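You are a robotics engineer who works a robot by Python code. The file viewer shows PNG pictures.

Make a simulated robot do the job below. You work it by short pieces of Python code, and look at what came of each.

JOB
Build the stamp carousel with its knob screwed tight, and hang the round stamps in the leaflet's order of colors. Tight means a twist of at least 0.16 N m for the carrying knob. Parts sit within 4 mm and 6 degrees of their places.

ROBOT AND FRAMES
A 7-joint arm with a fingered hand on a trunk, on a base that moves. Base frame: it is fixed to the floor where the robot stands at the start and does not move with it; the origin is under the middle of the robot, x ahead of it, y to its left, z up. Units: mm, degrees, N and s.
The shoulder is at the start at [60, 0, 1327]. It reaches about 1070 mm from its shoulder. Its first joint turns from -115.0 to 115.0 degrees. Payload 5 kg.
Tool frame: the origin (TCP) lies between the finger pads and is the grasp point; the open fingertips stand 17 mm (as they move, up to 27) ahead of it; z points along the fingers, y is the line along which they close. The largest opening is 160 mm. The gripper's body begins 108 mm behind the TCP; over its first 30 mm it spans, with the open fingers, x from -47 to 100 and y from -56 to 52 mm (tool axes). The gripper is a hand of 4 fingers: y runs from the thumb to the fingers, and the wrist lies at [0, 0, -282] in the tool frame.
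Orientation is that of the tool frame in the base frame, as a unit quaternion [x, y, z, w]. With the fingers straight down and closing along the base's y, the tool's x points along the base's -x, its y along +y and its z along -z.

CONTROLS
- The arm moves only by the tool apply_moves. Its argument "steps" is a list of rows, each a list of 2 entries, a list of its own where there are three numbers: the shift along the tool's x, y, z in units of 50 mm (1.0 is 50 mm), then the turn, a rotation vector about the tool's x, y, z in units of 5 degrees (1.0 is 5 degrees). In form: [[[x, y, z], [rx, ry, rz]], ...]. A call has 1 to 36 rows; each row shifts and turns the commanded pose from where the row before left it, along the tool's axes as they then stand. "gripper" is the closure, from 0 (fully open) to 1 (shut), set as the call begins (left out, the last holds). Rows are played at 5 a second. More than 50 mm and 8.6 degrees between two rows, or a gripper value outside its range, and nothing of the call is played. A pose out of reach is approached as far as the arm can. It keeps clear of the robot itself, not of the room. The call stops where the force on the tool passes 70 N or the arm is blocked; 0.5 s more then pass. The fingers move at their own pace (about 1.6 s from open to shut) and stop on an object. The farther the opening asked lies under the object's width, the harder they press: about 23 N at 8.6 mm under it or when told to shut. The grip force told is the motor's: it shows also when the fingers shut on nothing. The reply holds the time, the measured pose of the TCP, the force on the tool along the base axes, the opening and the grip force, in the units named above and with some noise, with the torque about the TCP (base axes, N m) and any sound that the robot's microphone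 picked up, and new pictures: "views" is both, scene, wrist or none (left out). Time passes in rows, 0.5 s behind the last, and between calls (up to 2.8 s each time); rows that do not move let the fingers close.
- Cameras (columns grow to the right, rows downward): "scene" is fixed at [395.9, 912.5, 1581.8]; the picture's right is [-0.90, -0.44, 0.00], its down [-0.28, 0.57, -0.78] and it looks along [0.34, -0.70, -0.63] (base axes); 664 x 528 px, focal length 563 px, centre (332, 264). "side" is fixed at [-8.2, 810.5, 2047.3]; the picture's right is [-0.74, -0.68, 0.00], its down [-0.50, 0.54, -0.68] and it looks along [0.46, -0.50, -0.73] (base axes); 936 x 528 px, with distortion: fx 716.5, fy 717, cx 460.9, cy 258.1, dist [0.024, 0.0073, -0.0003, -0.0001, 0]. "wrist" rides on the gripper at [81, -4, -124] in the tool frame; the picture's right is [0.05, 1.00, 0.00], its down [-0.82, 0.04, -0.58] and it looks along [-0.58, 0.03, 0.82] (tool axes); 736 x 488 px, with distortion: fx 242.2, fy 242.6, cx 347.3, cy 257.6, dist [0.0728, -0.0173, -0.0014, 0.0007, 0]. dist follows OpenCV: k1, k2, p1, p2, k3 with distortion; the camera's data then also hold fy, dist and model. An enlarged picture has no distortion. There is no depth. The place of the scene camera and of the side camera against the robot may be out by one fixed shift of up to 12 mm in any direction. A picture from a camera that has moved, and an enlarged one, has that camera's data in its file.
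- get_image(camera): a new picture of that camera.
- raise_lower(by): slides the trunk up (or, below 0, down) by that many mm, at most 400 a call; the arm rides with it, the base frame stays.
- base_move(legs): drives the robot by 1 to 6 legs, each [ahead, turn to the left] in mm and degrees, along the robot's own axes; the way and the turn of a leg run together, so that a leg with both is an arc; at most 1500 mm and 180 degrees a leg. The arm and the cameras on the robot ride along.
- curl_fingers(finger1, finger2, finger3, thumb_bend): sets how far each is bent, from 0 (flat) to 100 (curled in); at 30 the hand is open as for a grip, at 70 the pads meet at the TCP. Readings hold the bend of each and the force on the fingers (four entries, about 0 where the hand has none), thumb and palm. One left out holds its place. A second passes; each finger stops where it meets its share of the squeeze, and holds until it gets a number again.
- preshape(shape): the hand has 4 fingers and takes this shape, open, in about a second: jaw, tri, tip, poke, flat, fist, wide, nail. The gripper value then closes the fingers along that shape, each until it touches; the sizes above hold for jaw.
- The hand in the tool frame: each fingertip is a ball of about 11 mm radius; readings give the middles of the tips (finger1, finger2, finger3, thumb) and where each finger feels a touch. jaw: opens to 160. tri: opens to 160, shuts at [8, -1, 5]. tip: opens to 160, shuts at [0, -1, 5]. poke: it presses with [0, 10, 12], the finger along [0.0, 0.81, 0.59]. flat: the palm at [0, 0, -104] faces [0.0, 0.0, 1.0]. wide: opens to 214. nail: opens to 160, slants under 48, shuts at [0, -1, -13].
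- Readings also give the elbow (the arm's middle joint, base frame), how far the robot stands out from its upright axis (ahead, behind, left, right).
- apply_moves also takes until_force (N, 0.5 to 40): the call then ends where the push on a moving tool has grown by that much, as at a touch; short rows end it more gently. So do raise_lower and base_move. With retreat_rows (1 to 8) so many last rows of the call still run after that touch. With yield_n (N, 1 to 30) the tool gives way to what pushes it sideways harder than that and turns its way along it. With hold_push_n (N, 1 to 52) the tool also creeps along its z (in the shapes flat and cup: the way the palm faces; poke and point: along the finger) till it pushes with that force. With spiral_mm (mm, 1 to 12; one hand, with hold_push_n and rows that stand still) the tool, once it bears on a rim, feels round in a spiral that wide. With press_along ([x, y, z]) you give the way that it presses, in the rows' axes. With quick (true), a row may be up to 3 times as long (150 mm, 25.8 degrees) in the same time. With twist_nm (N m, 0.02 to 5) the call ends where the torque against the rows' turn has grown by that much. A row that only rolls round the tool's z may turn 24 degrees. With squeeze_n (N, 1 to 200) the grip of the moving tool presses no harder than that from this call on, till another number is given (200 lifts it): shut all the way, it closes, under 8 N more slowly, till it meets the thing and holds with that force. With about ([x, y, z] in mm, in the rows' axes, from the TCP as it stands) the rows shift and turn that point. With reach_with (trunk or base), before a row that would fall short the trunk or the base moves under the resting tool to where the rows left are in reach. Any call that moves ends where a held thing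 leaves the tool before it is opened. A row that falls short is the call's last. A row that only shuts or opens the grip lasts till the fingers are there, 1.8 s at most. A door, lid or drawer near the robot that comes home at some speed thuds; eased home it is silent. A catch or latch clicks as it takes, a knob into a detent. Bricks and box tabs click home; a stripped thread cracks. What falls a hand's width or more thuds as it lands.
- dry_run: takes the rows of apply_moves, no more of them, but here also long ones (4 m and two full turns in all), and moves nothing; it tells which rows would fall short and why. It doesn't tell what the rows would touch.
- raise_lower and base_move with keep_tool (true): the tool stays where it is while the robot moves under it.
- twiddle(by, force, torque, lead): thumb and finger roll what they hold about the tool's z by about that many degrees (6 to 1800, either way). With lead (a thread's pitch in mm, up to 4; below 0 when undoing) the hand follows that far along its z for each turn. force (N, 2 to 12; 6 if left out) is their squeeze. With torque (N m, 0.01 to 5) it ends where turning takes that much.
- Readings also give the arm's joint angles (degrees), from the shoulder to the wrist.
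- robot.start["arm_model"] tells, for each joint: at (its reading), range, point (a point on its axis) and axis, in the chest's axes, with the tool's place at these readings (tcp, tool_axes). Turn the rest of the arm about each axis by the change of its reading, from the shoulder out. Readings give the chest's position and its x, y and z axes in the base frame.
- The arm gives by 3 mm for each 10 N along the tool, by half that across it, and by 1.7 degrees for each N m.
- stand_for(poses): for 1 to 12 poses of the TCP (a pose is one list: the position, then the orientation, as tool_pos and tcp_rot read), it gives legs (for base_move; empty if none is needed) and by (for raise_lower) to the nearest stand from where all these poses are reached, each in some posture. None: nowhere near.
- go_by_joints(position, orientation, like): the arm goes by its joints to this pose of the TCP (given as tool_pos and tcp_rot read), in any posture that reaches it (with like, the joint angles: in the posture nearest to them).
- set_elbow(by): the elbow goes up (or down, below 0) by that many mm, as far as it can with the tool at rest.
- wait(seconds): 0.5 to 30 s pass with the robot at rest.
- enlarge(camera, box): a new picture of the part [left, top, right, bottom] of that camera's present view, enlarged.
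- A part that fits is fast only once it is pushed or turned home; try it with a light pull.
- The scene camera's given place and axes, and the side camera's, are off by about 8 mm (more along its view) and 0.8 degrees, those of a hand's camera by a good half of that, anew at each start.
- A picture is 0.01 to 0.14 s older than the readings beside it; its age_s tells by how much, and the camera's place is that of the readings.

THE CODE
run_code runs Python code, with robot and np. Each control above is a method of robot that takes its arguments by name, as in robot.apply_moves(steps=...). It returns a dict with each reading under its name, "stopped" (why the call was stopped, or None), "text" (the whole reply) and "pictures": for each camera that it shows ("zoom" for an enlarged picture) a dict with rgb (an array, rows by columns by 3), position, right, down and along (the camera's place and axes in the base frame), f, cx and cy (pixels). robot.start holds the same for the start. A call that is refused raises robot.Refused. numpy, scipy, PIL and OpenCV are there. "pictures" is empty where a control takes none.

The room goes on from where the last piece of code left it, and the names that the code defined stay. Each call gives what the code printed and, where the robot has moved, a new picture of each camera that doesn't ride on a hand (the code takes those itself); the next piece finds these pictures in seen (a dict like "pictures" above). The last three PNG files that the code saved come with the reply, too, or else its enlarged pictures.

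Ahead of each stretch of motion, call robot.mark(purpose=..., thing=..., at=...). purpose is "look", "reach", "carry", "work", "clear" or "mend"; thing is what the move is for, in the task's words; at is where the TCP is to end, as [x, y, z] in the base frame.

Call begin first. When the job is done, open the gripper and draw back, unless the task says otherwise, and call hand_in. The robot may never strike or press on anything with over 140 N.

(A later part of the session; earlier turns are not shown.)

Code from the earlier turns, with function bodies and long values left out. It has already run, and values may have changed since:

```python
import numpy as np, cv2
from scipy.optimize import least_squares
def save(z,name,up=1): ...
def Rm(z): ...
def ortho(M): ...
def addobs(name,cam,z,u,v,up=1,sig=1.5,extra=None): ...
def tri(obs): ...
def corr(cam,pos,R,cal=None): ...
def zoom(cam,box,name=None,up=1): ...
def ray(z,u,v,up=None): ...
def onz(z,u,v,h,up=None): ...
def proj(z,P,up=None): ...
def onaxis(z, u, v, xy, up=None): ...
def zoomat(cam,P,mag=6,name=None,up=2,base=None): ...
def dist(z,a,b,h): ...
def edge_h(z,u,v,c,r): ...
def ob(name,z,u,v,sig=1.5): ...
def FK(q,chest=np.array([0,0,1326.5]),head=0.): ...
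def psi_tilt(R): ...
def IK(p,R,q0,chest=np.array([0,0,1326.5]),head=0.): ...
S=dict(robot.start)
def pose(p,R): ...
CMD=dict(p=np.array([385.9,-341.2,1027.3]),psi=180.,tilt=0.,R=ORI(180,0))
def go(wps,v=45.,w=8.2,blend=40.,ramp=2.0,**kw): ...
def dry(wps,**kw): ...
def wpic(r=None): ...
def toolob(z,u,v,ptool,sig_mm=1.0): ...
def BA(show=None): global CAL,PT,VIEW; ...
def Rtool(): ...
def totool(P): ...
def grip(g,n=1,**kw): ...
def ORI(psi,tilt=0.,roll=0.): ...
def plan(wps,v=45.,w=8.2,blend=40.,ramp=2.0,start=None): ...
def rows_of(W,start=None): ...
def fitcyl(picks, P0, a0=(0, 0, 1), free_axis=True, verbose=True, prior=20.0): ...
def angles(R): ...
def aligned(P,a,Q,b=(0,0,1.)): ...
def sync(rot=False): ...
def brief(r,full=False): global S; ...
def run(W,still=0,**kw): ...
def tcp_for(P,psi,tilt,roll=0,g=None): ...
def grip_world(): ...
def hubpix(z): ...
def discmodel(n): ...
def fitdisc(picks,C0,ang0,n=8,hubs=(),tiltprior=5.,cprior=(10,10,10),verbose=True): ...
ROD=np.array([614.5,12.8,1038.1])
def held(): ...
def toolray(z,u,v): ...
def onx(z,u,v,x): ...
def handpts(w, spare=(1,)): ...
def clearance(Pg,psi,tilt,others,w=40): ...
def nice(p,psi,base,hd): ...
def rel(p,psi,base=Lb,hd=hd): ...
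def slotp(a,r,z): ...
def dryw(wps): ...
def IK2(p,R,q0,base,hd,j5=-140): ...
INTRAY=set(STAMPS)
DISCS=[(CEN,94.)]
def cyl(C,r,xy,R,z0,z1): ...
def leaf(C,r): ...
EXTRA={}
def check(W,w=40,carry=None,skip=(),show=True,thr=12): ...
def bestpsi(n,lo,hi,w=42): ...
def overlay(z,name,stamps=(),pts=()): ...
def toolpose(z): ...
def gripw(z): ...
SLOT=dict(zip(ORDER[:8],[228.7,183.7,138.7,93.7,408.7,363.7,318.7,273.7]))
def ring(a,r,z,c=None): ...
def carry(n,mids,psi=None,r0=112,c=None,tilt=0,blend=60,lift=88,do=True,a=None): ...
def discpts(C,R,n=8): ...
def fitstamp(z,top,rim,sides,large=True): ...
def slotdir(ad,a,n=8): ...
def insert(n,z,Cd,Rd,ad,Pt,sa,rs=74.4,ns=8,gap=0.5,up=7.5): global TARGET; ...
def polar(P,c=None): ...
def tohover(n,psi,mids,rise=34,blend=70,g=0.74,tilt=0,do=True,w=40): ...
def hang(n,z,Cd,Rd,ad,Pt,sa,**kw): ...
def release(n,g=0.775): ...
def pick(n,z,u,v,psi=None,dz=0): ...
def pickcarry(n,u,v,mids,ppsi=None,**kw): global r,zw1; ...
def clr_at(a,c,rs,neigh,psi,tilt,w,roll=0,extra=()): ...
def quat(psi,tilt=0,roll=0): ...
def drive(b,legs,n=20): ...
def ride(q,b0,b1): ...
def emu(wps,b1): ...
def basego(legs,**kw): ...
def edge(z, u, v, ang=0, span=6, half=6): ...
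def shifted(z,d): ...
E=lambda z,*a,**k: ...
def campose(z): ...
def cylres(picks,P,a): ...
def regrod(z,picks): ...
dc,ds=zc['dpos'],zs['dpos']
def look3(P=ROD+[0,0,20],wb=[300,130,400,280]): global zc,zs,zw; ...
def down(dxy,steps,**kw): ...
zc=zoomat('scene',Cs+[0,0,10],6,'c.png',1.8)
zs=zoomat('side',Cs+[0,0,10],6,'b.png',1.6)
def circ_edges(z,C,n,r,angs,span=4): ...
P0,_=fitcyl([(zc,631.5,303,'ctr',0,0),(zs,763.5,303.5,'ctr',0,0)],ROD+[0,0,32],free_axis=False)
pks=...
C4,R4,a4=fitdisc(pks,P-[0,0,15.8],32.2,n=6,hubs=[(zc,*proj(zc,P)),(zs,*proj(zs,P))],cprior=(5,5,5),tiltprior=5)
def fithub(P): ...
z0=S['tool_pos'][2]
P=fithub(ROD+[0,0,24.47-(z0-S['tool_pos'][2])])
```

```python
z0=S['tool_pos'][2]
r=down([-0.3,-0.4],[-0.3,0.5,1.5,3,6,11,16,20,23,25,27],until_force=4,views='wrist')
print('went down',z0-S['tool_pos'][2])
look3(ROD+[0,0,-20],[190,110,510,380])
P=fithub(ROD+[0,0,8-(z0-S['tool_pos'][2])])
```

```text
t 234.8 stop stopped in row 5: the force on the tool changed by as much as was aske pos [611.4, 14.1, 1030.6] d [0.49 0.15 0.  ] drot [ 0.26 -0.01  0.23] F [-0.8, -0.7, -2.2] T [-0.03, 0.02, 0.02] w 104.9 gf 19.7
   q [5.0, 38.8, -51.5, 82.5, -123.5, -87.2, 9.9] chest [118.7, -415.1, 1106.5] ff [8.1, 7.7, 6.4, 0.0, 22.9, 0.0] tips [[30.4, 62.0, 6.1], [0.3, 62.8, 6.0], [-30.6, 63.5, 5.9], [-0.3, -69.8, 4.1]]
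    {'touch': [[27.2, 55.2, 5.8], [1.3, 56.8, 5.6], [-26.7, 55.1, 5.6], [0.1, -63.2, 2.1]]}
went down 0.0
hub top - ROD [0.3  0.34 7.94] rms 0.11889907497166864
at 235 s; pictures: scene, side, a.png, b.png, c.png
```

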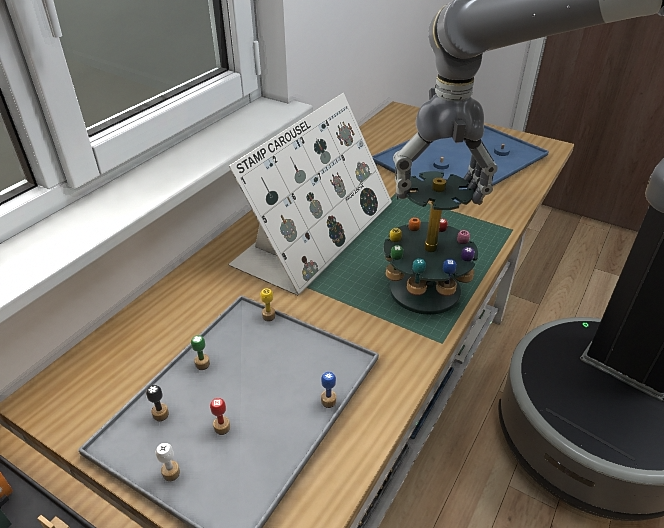

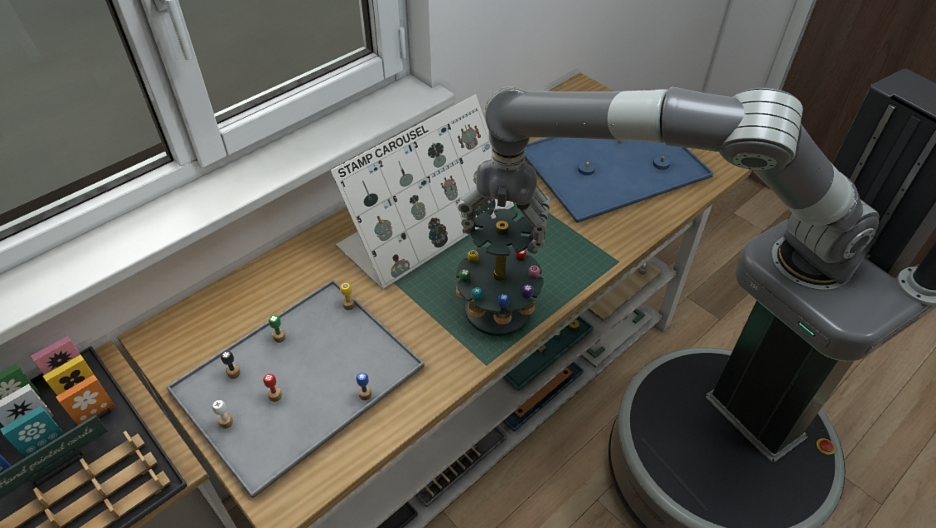

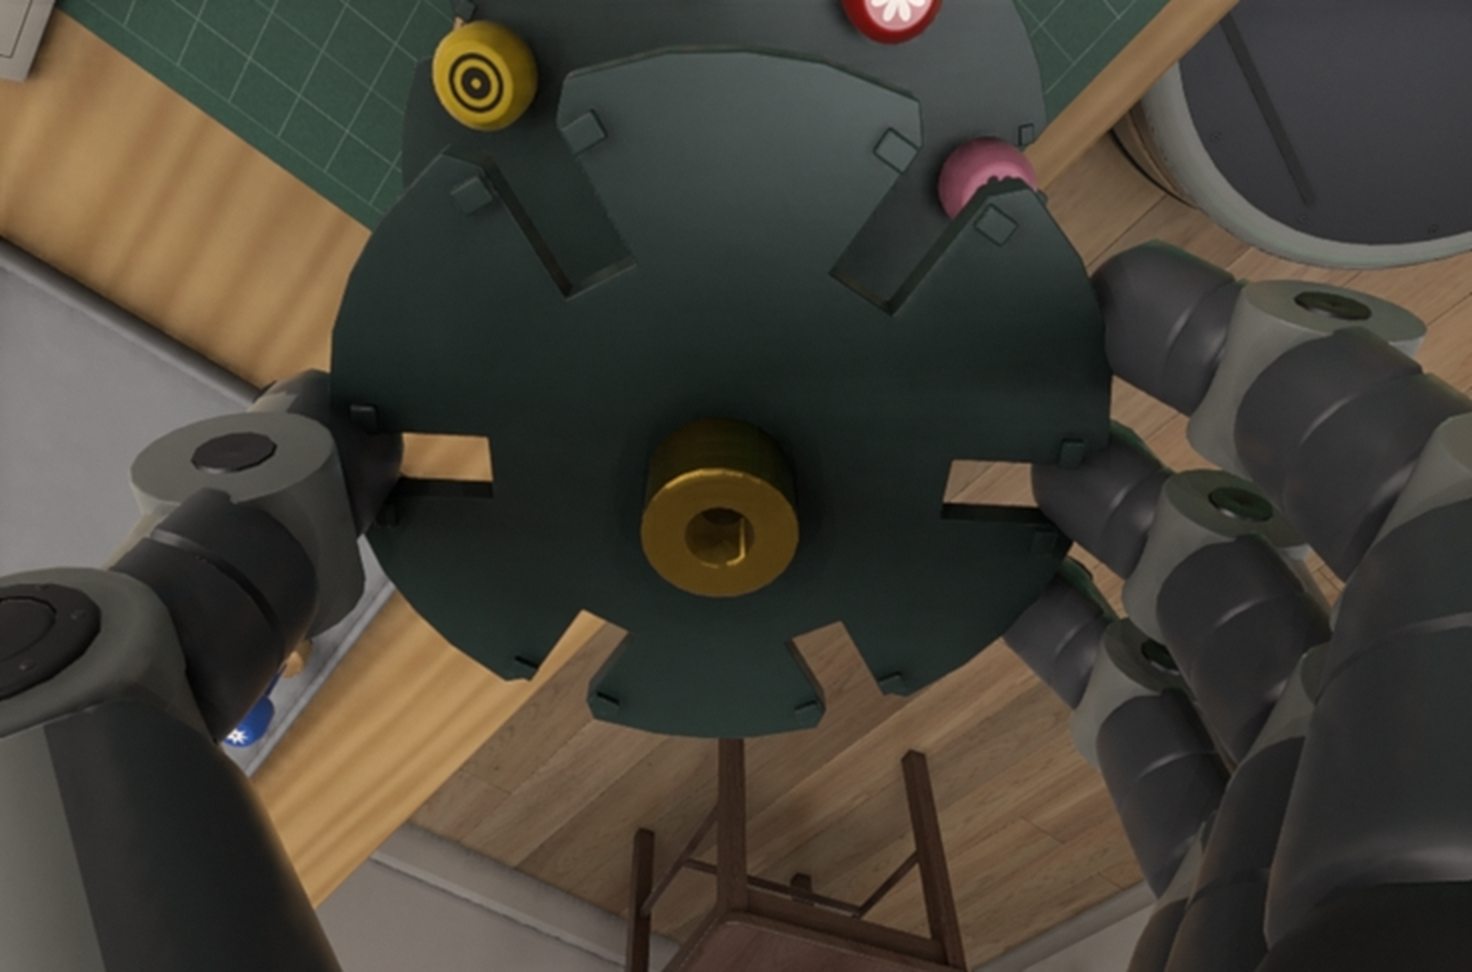

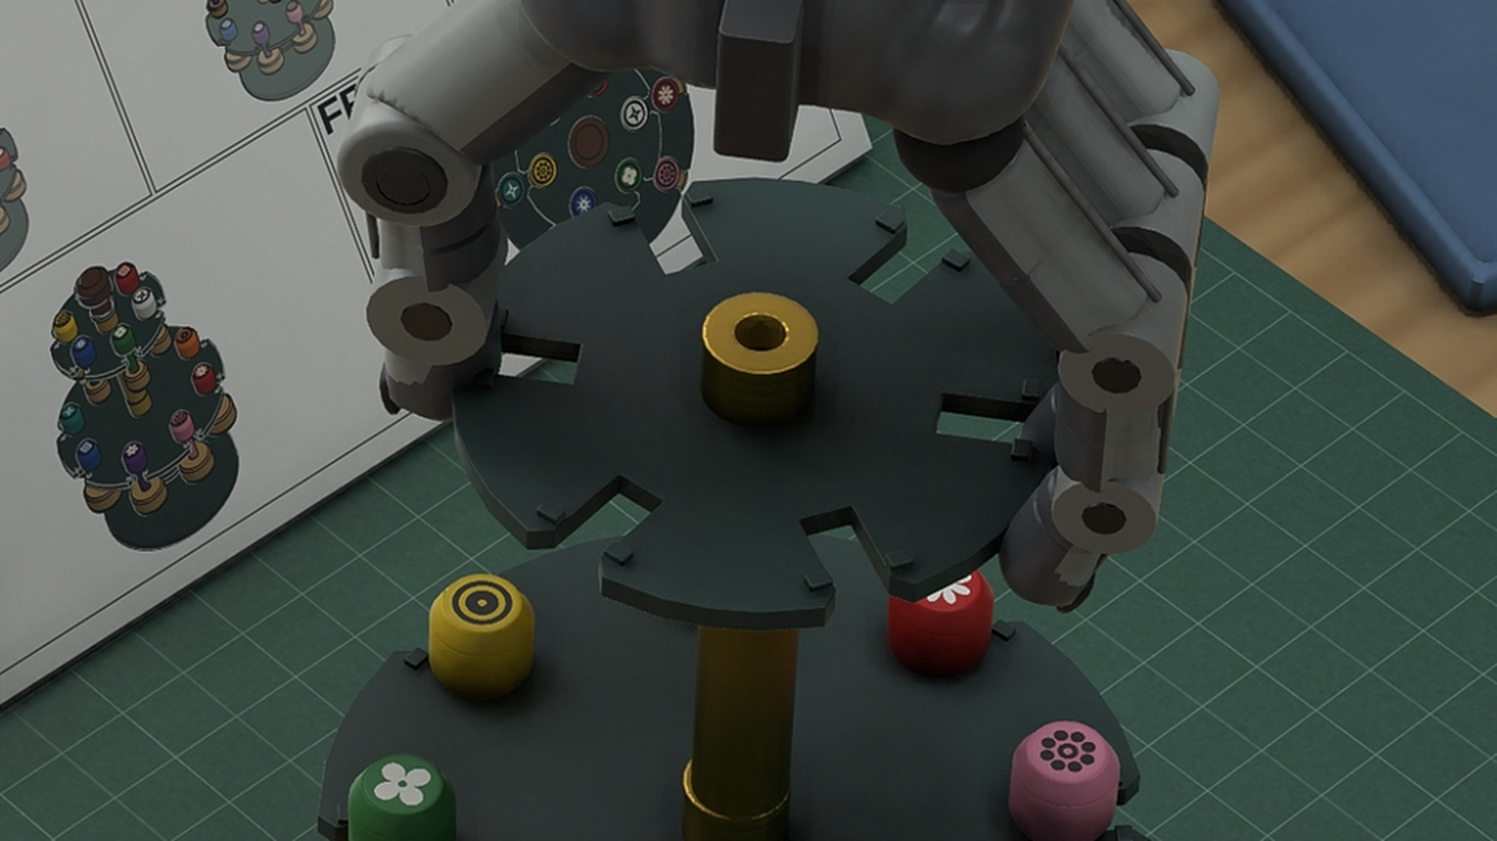

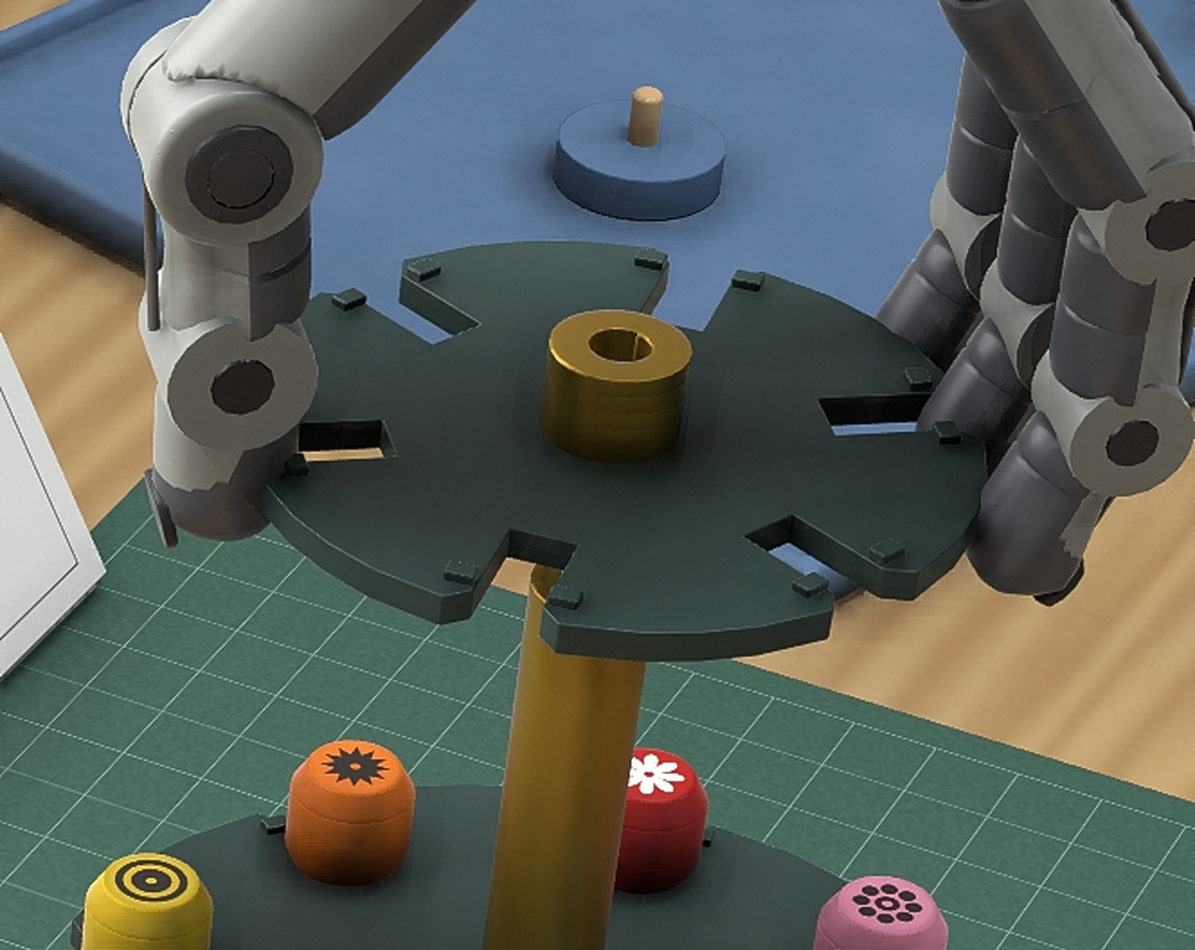

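```python
robot.mark(purpose='mend',thing='small disc',at=[611,13.5,1007])
r=down([-0.45,-0.55],[-1.5],still=2)
look3(ROD+[0,0,-20],[190,110,510,380])
P=fithub(ROD+[0,0,9.3])
import os
for f in('a.png','b.png','c.png'): os.remove(f)
```

```text
t 235.5 stop - pos [610.9, 14.1, 1031.0] d [ 0.44  0.7  -1.1 ] drot [ 0.26 -0.01  0.23] F [0.3, 0.7, -2.3] T [-0.02, 0.03, 0.01] w 104.9 gf 20.1
   q [4.9, 38.7, -51.6, 82.7, -123.5, -87.2, 9.9] chest [118.8, -415.0, 1106.6] ff [7.5, 7.5, 6.4, 0.0, 23.2, 0.1] tips [[30.4, 62.0, 6.1], [0.3, 62.8, 6.0], [-30.6, 63.5, 5.9], [-0.3, -69.8, 4.1]]
    {'mean force': [0.07, -0.22, -2.55], 'touch': [[27.0, 55.2, 6.3], [1.0, 56.2, 6.3], [-27.4, 55.2, 6.5], [-0.1, -63.3, 1.7]]}
hub top - ROD [-0.34  0.38  8.31] rms 0.11229590457655564
at 236 s; pictures: scene, side, 362_zoom.png, 363_zoom.png, 364_zoom.png
```

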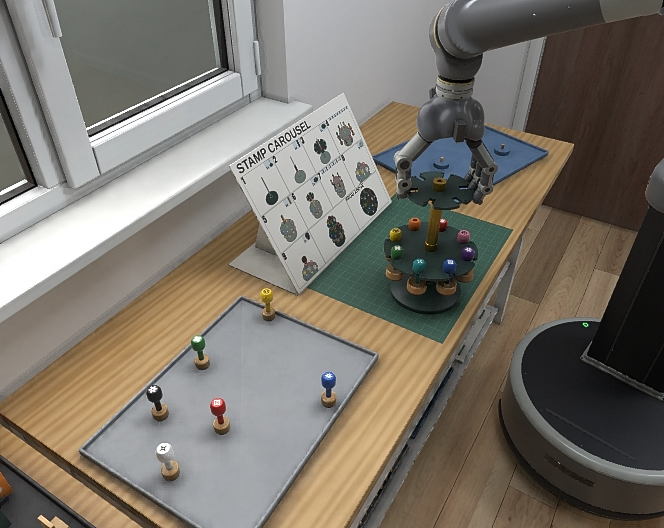

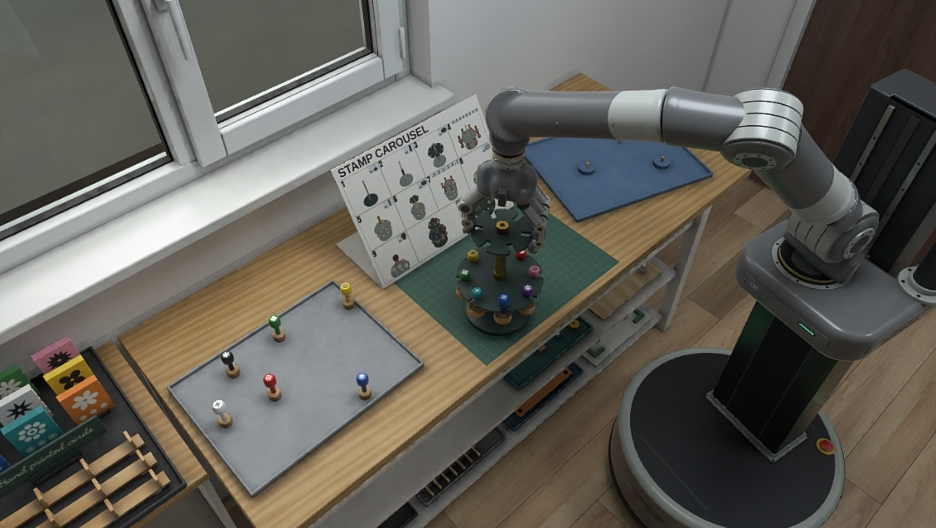

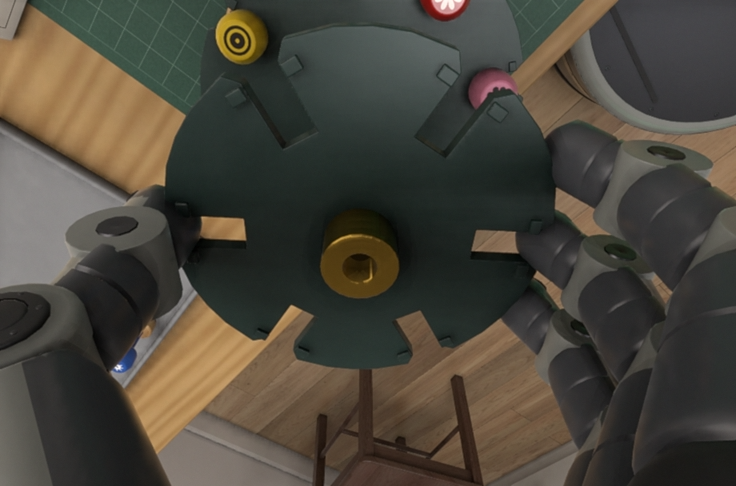

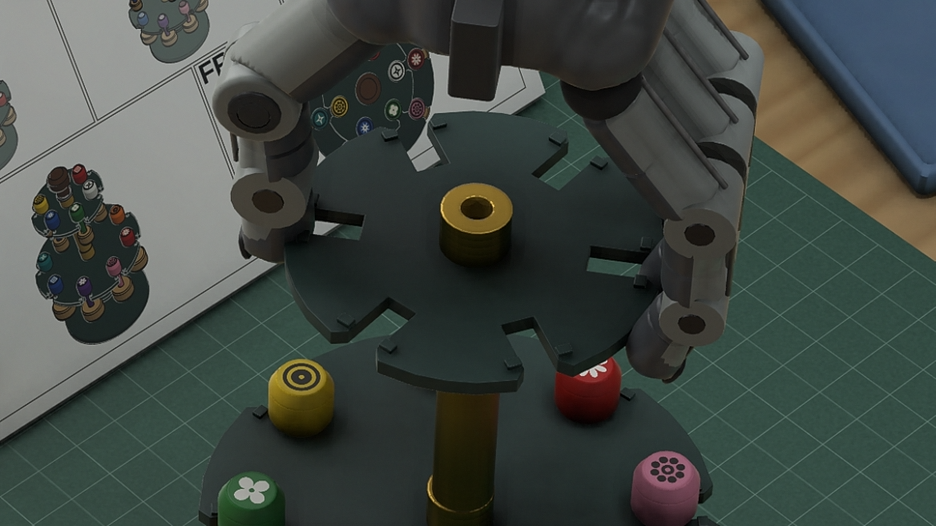

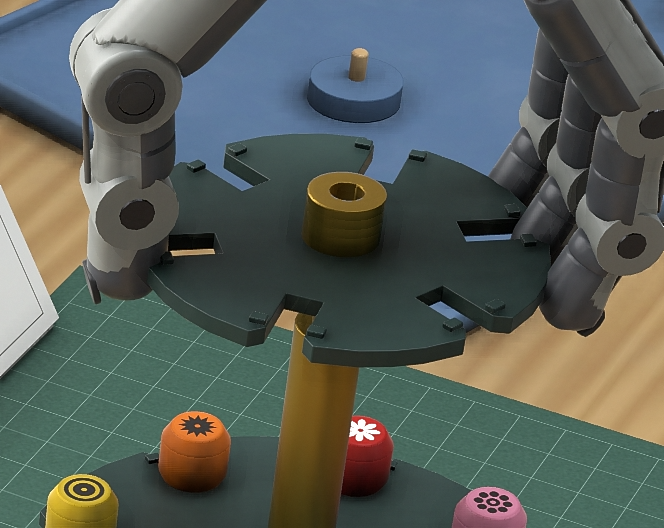

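```python
robot.mark(purpose='carry',thing='small disc',at=[611,13.5,1006])
z0=S['tool_pos'][2]
r=down([0.0,-0.6],[0.2,0.8,1.8,3,4.5,7,12,17,21,24,26,28],until_force=4)
print('went down',z0-S['tool_pos'][2])
def look2(P,name=True):
    global zs,zc
    zs=zoomat('side',P,6,None,1.6); zc=zoomat('scene',P,6,None,1.8); zs['dpos']=ds; zc['dpos']=dc
    if name: save(zc,'c.png',1.4)
look2(ROD+[0,0,-20])
P=fithub(ROD+[0,0,8.3-(z0-S['tool_pos'][2])])
```

```text
t 237.2 stop stopped in row 6: the force on the tool changed by as much as was aske pos [610.5, 13.2, 1031.4] d [0.04 0.4  0.  ] drot [ 0.26 -0.01  0.23] F [0.6, -0.8, -2.7] T [0.01, 0.02, 0.03] w 105.3 gf 20.0
   q [4.8, 38.7, -51.6, 82.8, -123.6, -87.0, 9.8] chest [118.9, -415.0, 1106.5] ff [7.3, 7.4, 6.6, 0.0, 23.3, 0.1] tips [[30.2, 61.8, 5.8], [0.4, 62.9, 6.6], [-30.6, 63.5, 5.9], [-0.3, -69.8, 4.1]]
    {'touch': [[26.8, 54.6, 6.4], [0.8, 57.3, 5.7], [-26.8, 54.4, 6.3], [0.2, -63.3, 2.1]]}
went down -0.40000000000009095
hub top - ROD [-0.37 -0.59  7.28] rms 0.11169438654920907
at 237 s; pictures: scene, side, c.png
```

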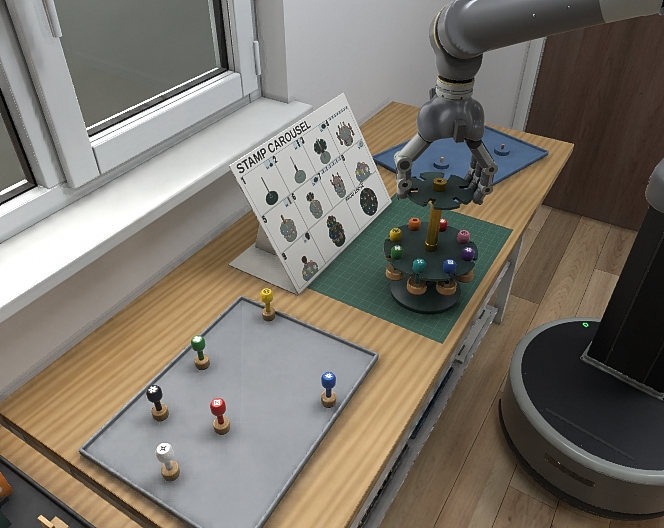

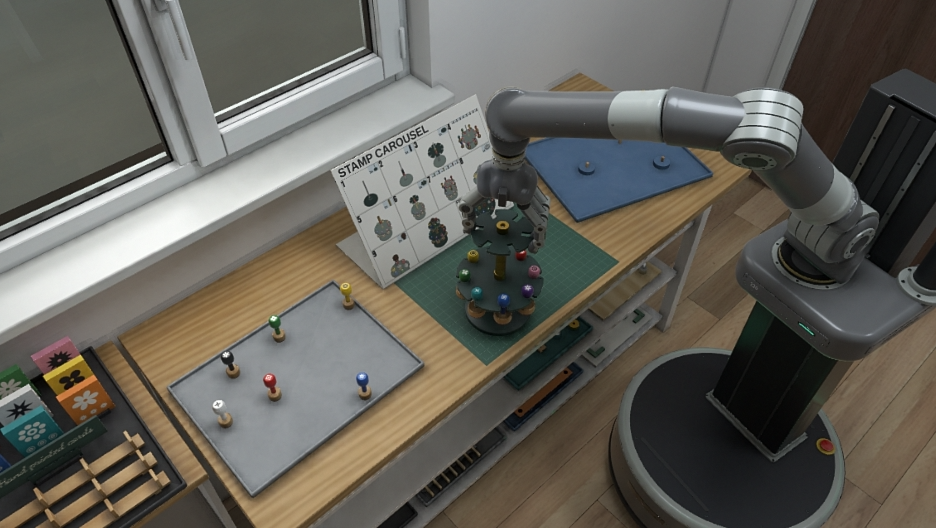

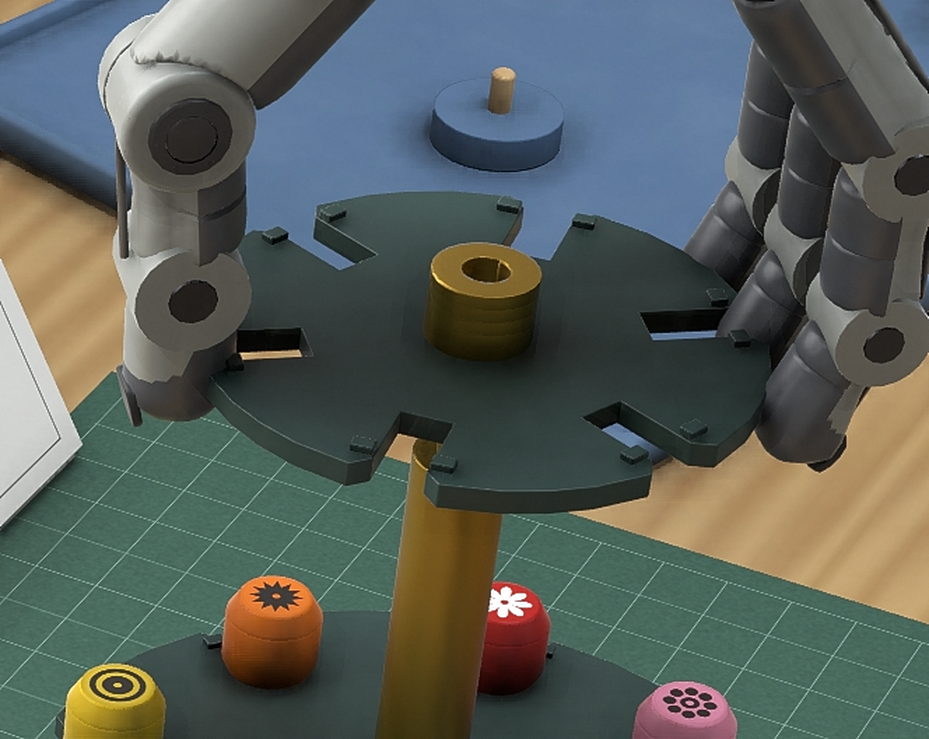

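```python
robot.mark(purpose='mend',thing='small disc',at=[611,13.8,1006])
q=np.r_[CMD['p'],CMD['psi'],0,0]; W=[]
for s,yaw in zip(np.linspace(0,1.15,9),[0,.5,1,1.5,1.5,1,.5,0,0]):
    w=q.copy(); w[:2]+=s*np.array([0.55,0.83]); w[3]+=yaw; W.append(w)
z0=S['tool_pos'][2]
r=run(np.array(W),still=10,hold_push_n=3)
print('went down',z0-S['tool_pos'][2]); print(r['text'][:300])
look2(ROD+[0,0,-20])
P=fithub(ROD+[0,0,7.5-(z0-S['tool_pos'][2])])
```

```text
t 241.3 stop - pos [611.3, 13.7, 1011.4] d [  0.2   -0.05 -20.  ] drot [ 0.1  -0.06  0.23] F [0.1, -1.3, -1.5] T [0.01, -0.04, 0.01] w 105.3 gf 20.3
   q [4.8, 40.0, -51.3, 84.1, -123.4, -84.5, 8.1] chest [118.9, -415.2, 1106.6] ff [7.8, 8.2, 6.8, 0.0, 24.3, 0.0] tips [[30.2, 61.8, 5.8], [0.4, 62.9, 6.6], [-30.6, 63.5, 5.9], [0.4, -69.2, 3.7]]
    {'mean force': [0.69, -0.69, -1.77], 'touch': [[27.1, 54.2, 6.4], [0.2, 56.9, 6.0], [-27.4, 54.5, 6.4], [0.1, -63.1, 2.7]]}
went down 20.000000000000114
time_s: 241.3
tool_pos: [611.3, 13.7, 1011.4]
tcp_rot: [0.877, -0.481, 0.0, -0.001]
ft_force: [0.1, -1.3, -1.5]
mean force: [0.69, -0.69, -1.77]
torque: [0.01, -0.04, 0.01]
gripper_width: 105.3
gripper_force: 20.3
shape: jaw
bend: [44.0, 44.0, 44.0, 43.0]
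finger forces: [7.8, 8.2, 6.8, 0.0, 24.3, 0.
hub top - ROD [ -0.09  -0.04 -11.78] rms 0.3515441891286522
at 241 s; pictures: scene, side, c.png
```

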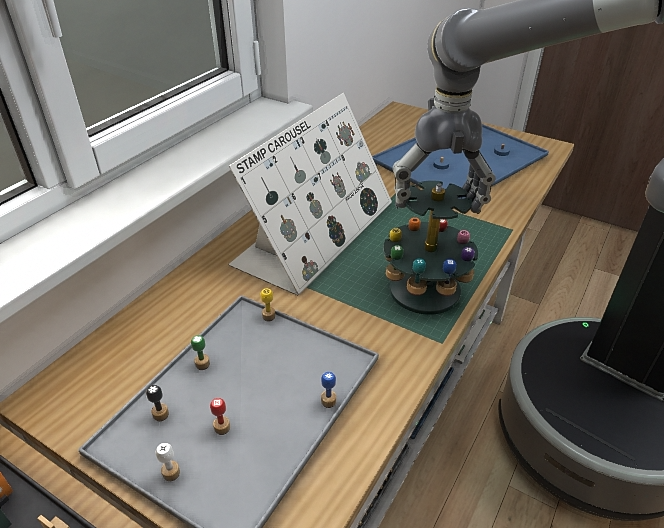

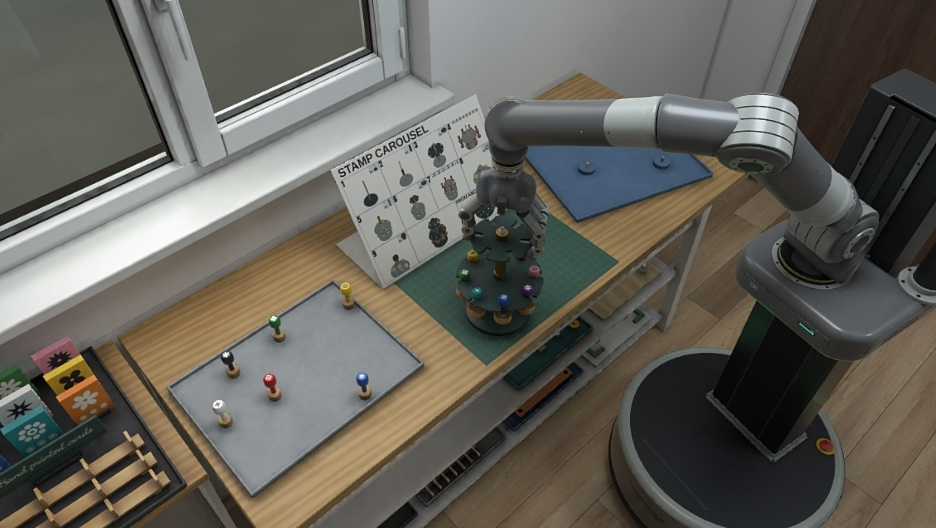

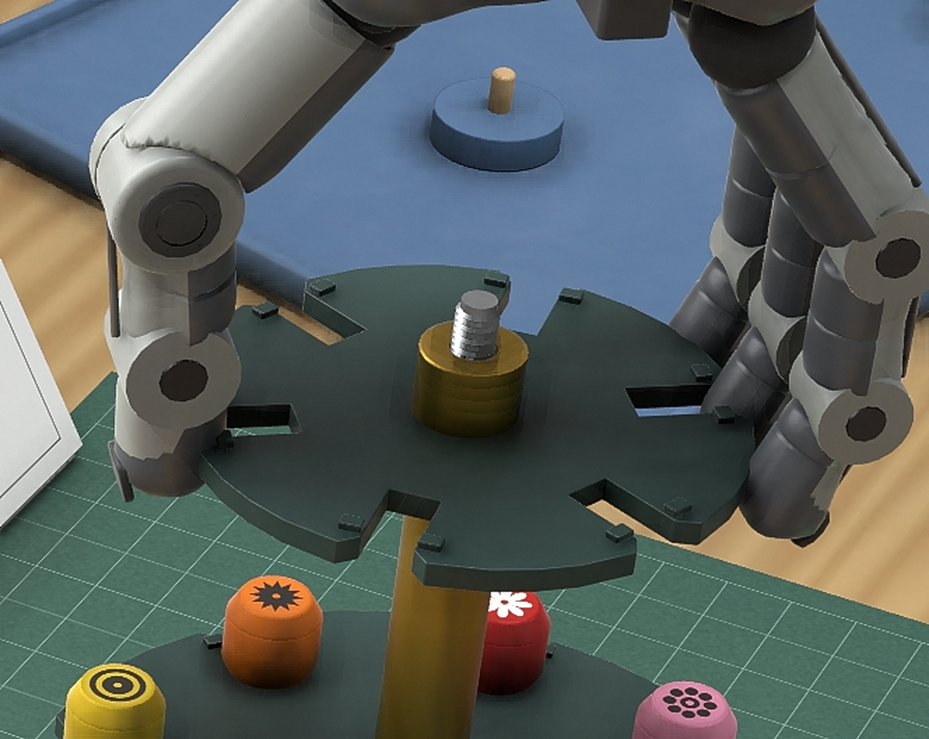

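```python
CMD['p'][2]=S['tool_pos'][2]
robot.mark(purpose='carry',thing='small disc',at=[611,13.8,1006])
z0=S['tool_pos'][2]
r=down([0,0],[2,4,5.5,7,8.5],until_force=4)
print('went down',z0-S['tool_pos'][2])
look2(ROD+[0,0,-20])
P=fithub(ROD+[0,0,-11.8-(z0-S['tool_pos'][2])])
```

```text
t 242.7 stop stopped in row 5: the force on the tool changed by as much as was aske pos [611.3, 13.2, 1007.1] d [ 0.2  -0.55  0.  ] drot [ 0.26 -0.01  0.23] F [1.4, -0.5, -1.7] T [0.0, 0.01, 0.02] w 105.3 gf 20.1
   q [4.8, 40.3, -51.3, 84.6, -123.3, -83.9, 7.5] chest [118.9, -415.1, 1106.5] ff [7.6, 8.2, 6.9, 0.1, 24.8, 0.0] tips [[30.2, 61.8, 5.8], [0.4, 62.9, 6.6], [-30.6, 63.5, 5.9], [0.4, -69.2, 3.7]]
    {'touch': [[26.7, 54.5, 6.2], [-0.3, 56.6, 5.6], [-26.3, 55.3, 6.5], [0.4, -63.1, 2.0]]}
went down 4.2999999999999545
hub top - ROD [ -0.46  -0.08 -17.22] rms 0.4043290809127401
at 243 s; pictures: scene, side, c.png
```

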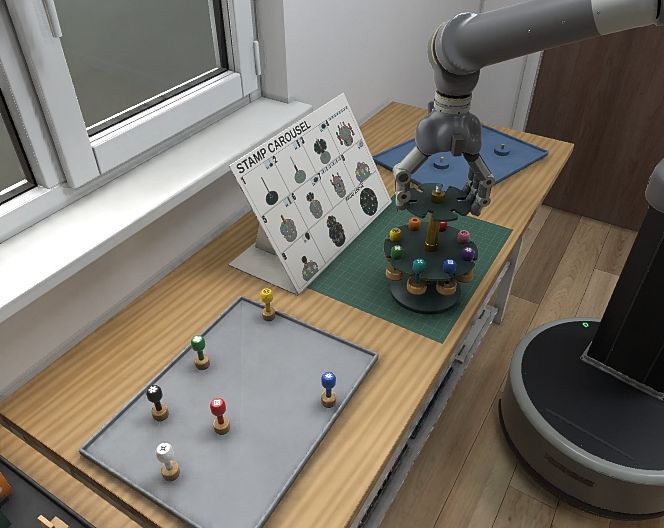

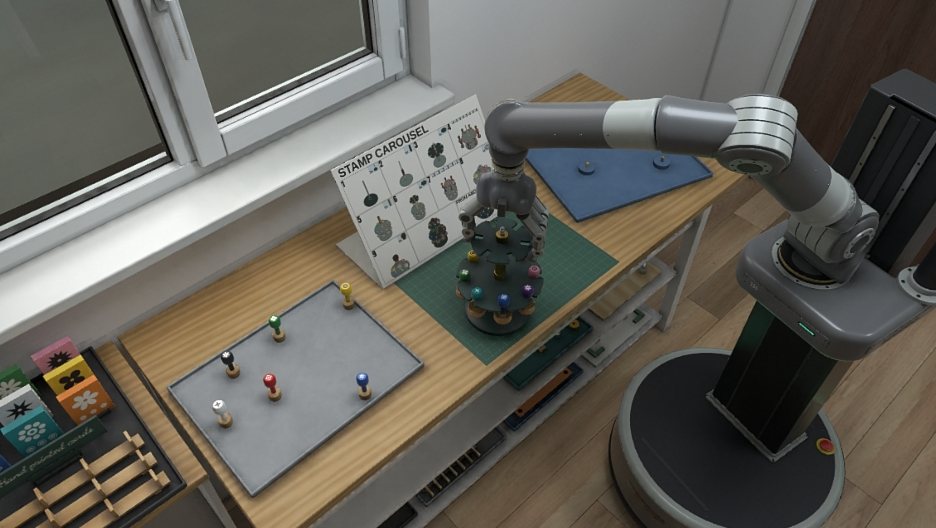

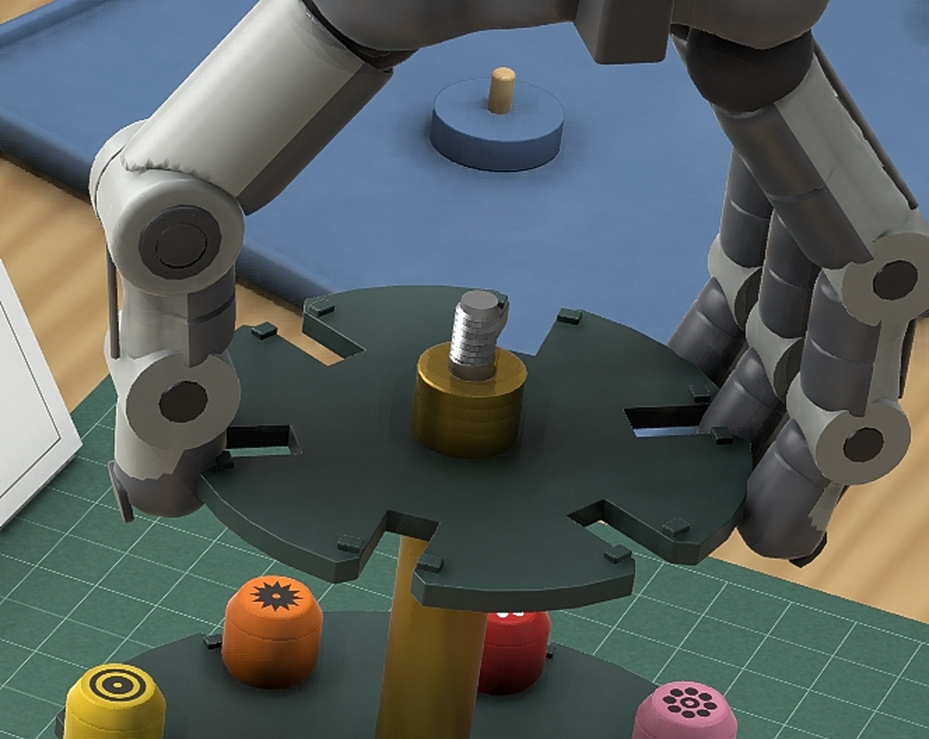

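```python
robot.mark(purpose='clear',thing='small disc',at=[612,30,1075])
r=brief(robot.preshape(shape='tip'))
CEN2=np.array([614.5,12.8,1005.0]); DISCS.append((CEN2,63.5)); EXTRA.pop('sdisc',None)
SLOT.update(greenS=212.2,blueS=152.2,yellowS=92.2,black=392.2,redS=332.2,white=272.2)
for tilt in (0,15,30,40):
    for dp in(-25,-15,-8,0,5):
        print(tilt,dp,[list(map(float,clr_at(272,CEN2,44.2,[332,212],272+dp,tilt,w))) for w in (20,30)])
look2(ROD+[0,0,-20])
```

```text
t 243.6 stop - pos [610.5, 12.7, 1006.9] d [-0.6  -1.05 -0.2 ] drot [ 0.26 -0.01  0.23] F [0.3, 0.6, 0.8] T [0.01, 0.02, 0.0] w 158.5 gf 0.1
   q [4.7, 40.2, -51.3, 84.7, -123.4, -83.7, 7.5] chest [118.8, -415.1, 1106.6] ff [0.0, 0.0, 0.0, 0.0, 0.0, 0.0] tips [[29.5, 119.7, -10.3], [-0.1, 86.7, 6.9], [-30.5, 120.6, -11.9], [0.6, -90.2, 5.3]]
0 -25 [[10.7, -6.2, 3.8, 23.9, 17.0], [10.8, -8.6, 3.8, 24.7, 17.7]]
0 -15 [[6.6, -4.5, 3.8, 27.7, 20.7], [5.8, -6.6, 3.8, 29.0, 22.0]]
0 -8 [[4.0, -2.1, 3.8, 30.2, 23.2], [2.4, -4.3, 3.8, 32.0, 25.0]]
0 0 [[1.2, 0.9, 3.8, 31.5, 24.5], [-1.2, -0.6, 3.8, 33.9, 26.9]]
0 5 [[-0.3, 3.0, 3.8, 29.7, 22.7], [-3.3, 2.0, 3.8, 31.9, 24.9]]
15 -25 [[11.3, -5.6, 3.8, 23.7, 16.7], [11.2, -8.2, 3.8, 24.3, 17.3]]
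15 -15 [[7.6, -3.2, 3.8, 27.3, 20.3], [6.5, -5.7, 3.8, 28.7, 21.7]]
15 -8 [[5.0, -1.0, 3.8, 29.8, 22.8], [3.3, -3.1, 3.8, 31.6, 24.6]]
15 0 [[2.2, 2.2, 3.8, 31.4, 24.4], [-0.2, 0.8, 3.8, 33.9, 26.9]]
15 5 [[0.6, 4.4, 3.8, 29.7, 22.7], [-2.3, 3.2, 3.8, 31.8, 24.8]]
30 -25 [[11.3, -5.1, 3.5, 23.4, 16.4], [11.2, -7.9, 3.5, 23.9, 16.9]]
30 -15 [[7.6, -2.5, 3.5, 27.0, 20.0], [6.5, -5.1, 3.5, 28.3, 21.3]]
30 -8 [[5.2, 0.0, 3.5, 29.4, 22.4], [3.3, -2.3, 3.5, 31.3, 24.3]]
30 0 [[2.6, 3.5, 3.5, 31.5, 24.5], [-0.1, 1.3, 3.5, 33.9, 26.9]]
30 5 [[1.3, 5.4, 3.5, 29.7, 22.7], [-2.0, 3.7, 3.5, 31.8, 24.9]]
40 -25 [[11.4, -4.9, 3.4, 23.2, 16.2], [11.3, -8.2, 3.4, 23.7, 16.7]]
40 -15 [[7.7, -2.1, 3.4, 26.8, 19.8], [6.6, -4.8, 3.4, 28.1, 21.1]]
40 -8 [[5.2, 0.6, 3.4, 29.2, 22.2], [3.4, -2.0, 3.4, 31.1, 24.1]]
40 0 [[2.7, 3.8, 3.4, 31.5, 24.5], [-0.0, 1.5, 3.4, 34.0, 27.0]]
40 5 [[1.3, 5.7, 3.4, 29.7, 22.7], [-2.0, 3.5, 3.4, 31.9, 24.9]]
at 244 s; pictures: scene, side, c.png
```

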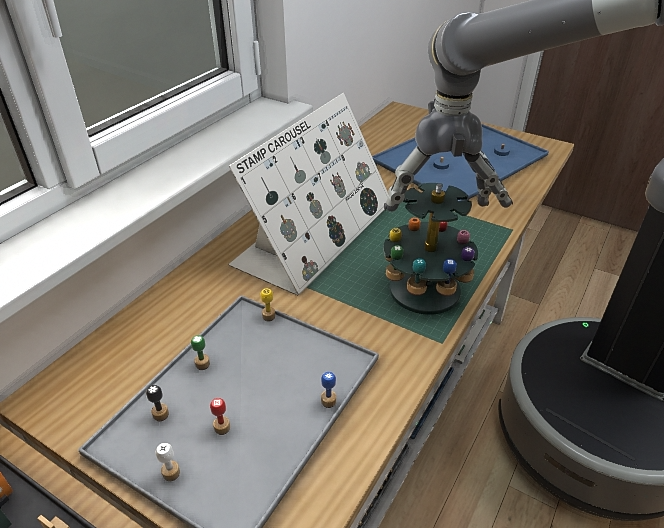

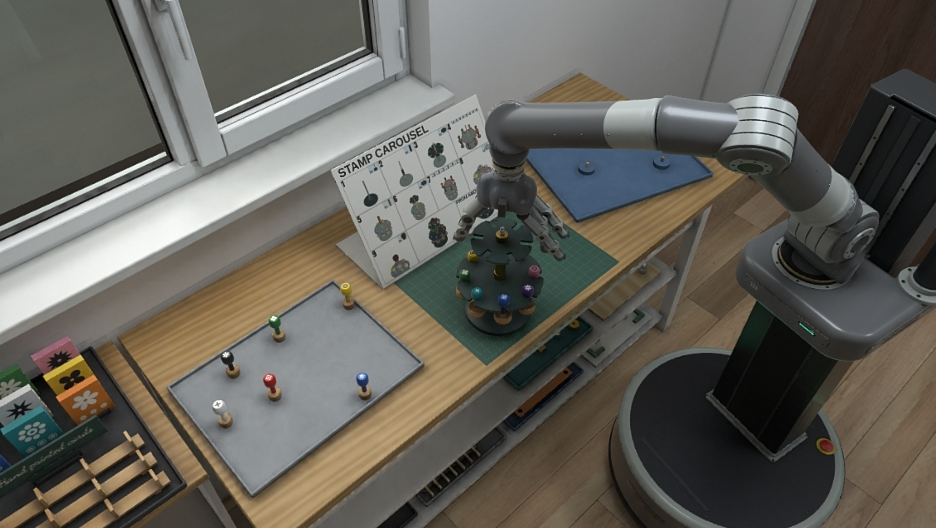

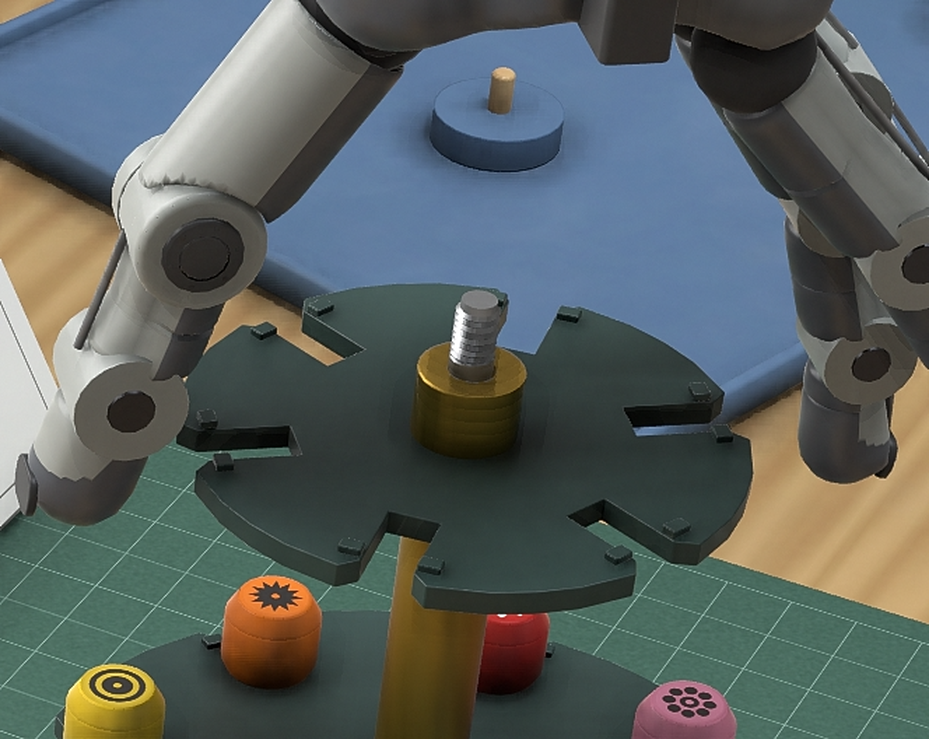

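```python
b0=S['robot x, y, heading']; print(b0)
q0=np.array([612,30,1078,302.3,0,0])
for d2 in (130,180,240):
    s=least_squares(lambda x:drive(b0,[[x[1],x[0]],[d2,60-b0[2]-x[0]]])[-1][:2]-[166,225],[20,450])
    legs=[[round(s.x[1]),round(s.x[0],1)],[d2,round(60-b0[2]-s.x[0],1)]]; B=drive(b0,legs,10)
    Wb=np.array([ride(q0,b0,b) for b in B[1:]]); print(legs,'gap',round(min(505+.095*y-x for x,y,h in B)),Wb[3::4,:2].round().tolist(),Wb[-1,3])
b1=[166,225,60]
INT0=set(INTRAY)
for n,lo,hi in (('greenS',200,300),('blueS',120,220),('yellowS',60,140),('black',180,380),('redS',290,380),('white',250,320)):
    o=[PT[k] for k in INTRAY if k!=n]
    print(n,[(p,round(clearance(PT[n]-[0,0,9],p,0,o,42))) for p in range(lo,hi+1,10)] if o else 'free'); INTRAY.discard(n)
INTRAY.update(INT0)
def pl(n,psi): return [list(ring(SLOT[n],82,1034,CEN2))+[psi],list(ring(SLOT[n],44,1026,CEN2))+[psi]]
def pk_(n,psi): return [list(PT[n]-[0,0,3])+[psi]]
emu(pk_('greenS',250)+pl('greenS',212)+pk_('blueS',170)+pl('blueS',130)+pk_('yellowS',100)+pl('yellowS',70),b1)
```

```text
[121.7, -414.6, 76.0]
[[518, np.float64(23.2)], [130, np.float64(-39.2)]] gap 330 [[568.0, 307.0], [479.0, 574.0], [496.0, 684.0], [639.0, 619.0], [760.0, 517.0]] 286.29999999999995
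[[470, np.float64(24.5)], [180, np.float64(-40.5)]] gap 332 [[559.0, 292.0], [462.0, 542.0], [477.0, 652.0], [628.0, 605.0], [760.0, 518.0]] 286.30000000000007
[[411, np.float64(25.9)], [240, np.float64(-41.9)]] gap 334 [[549.0, 273.0], [444.0, 501.0], [456.0, 612.0], [615.0, 587.0], [760.0, 517.0]] 286.30000000000007
greenS [(200, -16), (210, 2), (220, 2), (230, 15), (240, 1), (250, 5), (260, 23), (270, 41), (280, 59), (290, 76), (300, 63)]
blueS [(120, 31), (130, 36), (140, 35), (150, 31), (160, 40), (170, 57), (180, 76), (190, 95), (200, 112), (210, 128), (220, 142)]
yellowS [(60, 203), (70, 212), (80, 222), (90, 232), (100, 215), (110, 197), (120, 178), (130, 159), (140, 145)]
black [(180, 33), (190, 16), (200, -1), (210, -20), (220, -10), (230, 2), (240, -18), (250, -12), (260, -11), (270, -19), (280, 0), (290, -9), (300, -21), (310, -4), (320, 13), (330, 30), (340, 46), (350, 61), (360, 66), (370, 59), (380, 53)]
redS [(290, 63), (300, 56), (310, 49), (320, 43), (330, 39), (340, 37), (350, 37), (360, 38), (370, 41), (380, 46)]
white free
20 every row is in reach
at 244 s; pictures: scene, side
```

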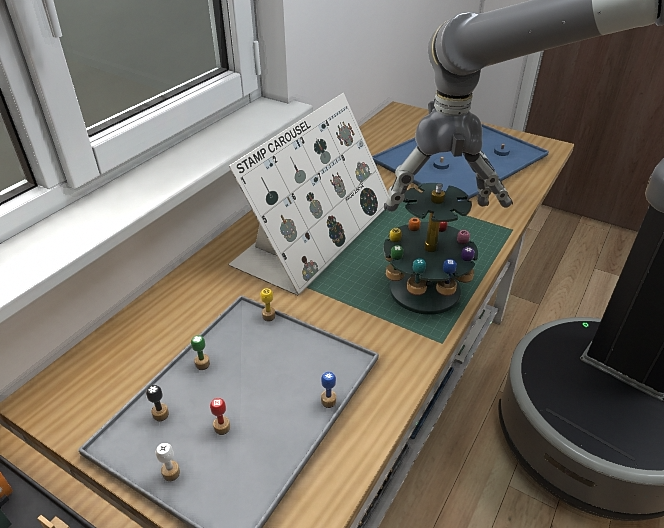

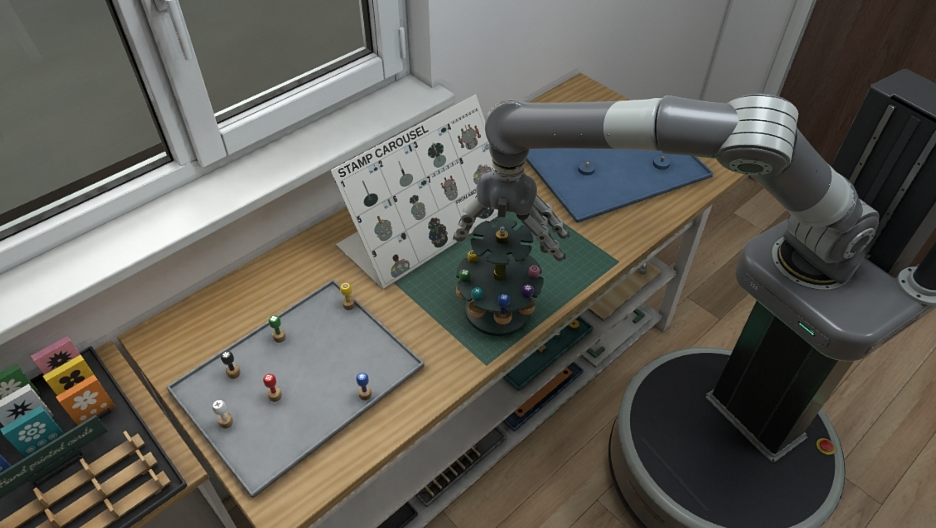

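```python
emu([list(ring(92,44,1060,CEN2))+[70]]+pk_('black',178)+pl('black',370)+pk_('redS',340)+pl('redS',310),b1)
emu([list(PT['white']-[0,0,3])+[272,22]]+[w+[22] for w in pl('white',272)],b1)
```

```text
30 every row is in reach

8 every row is in reach
at 244 s; pictures: scene, side
```

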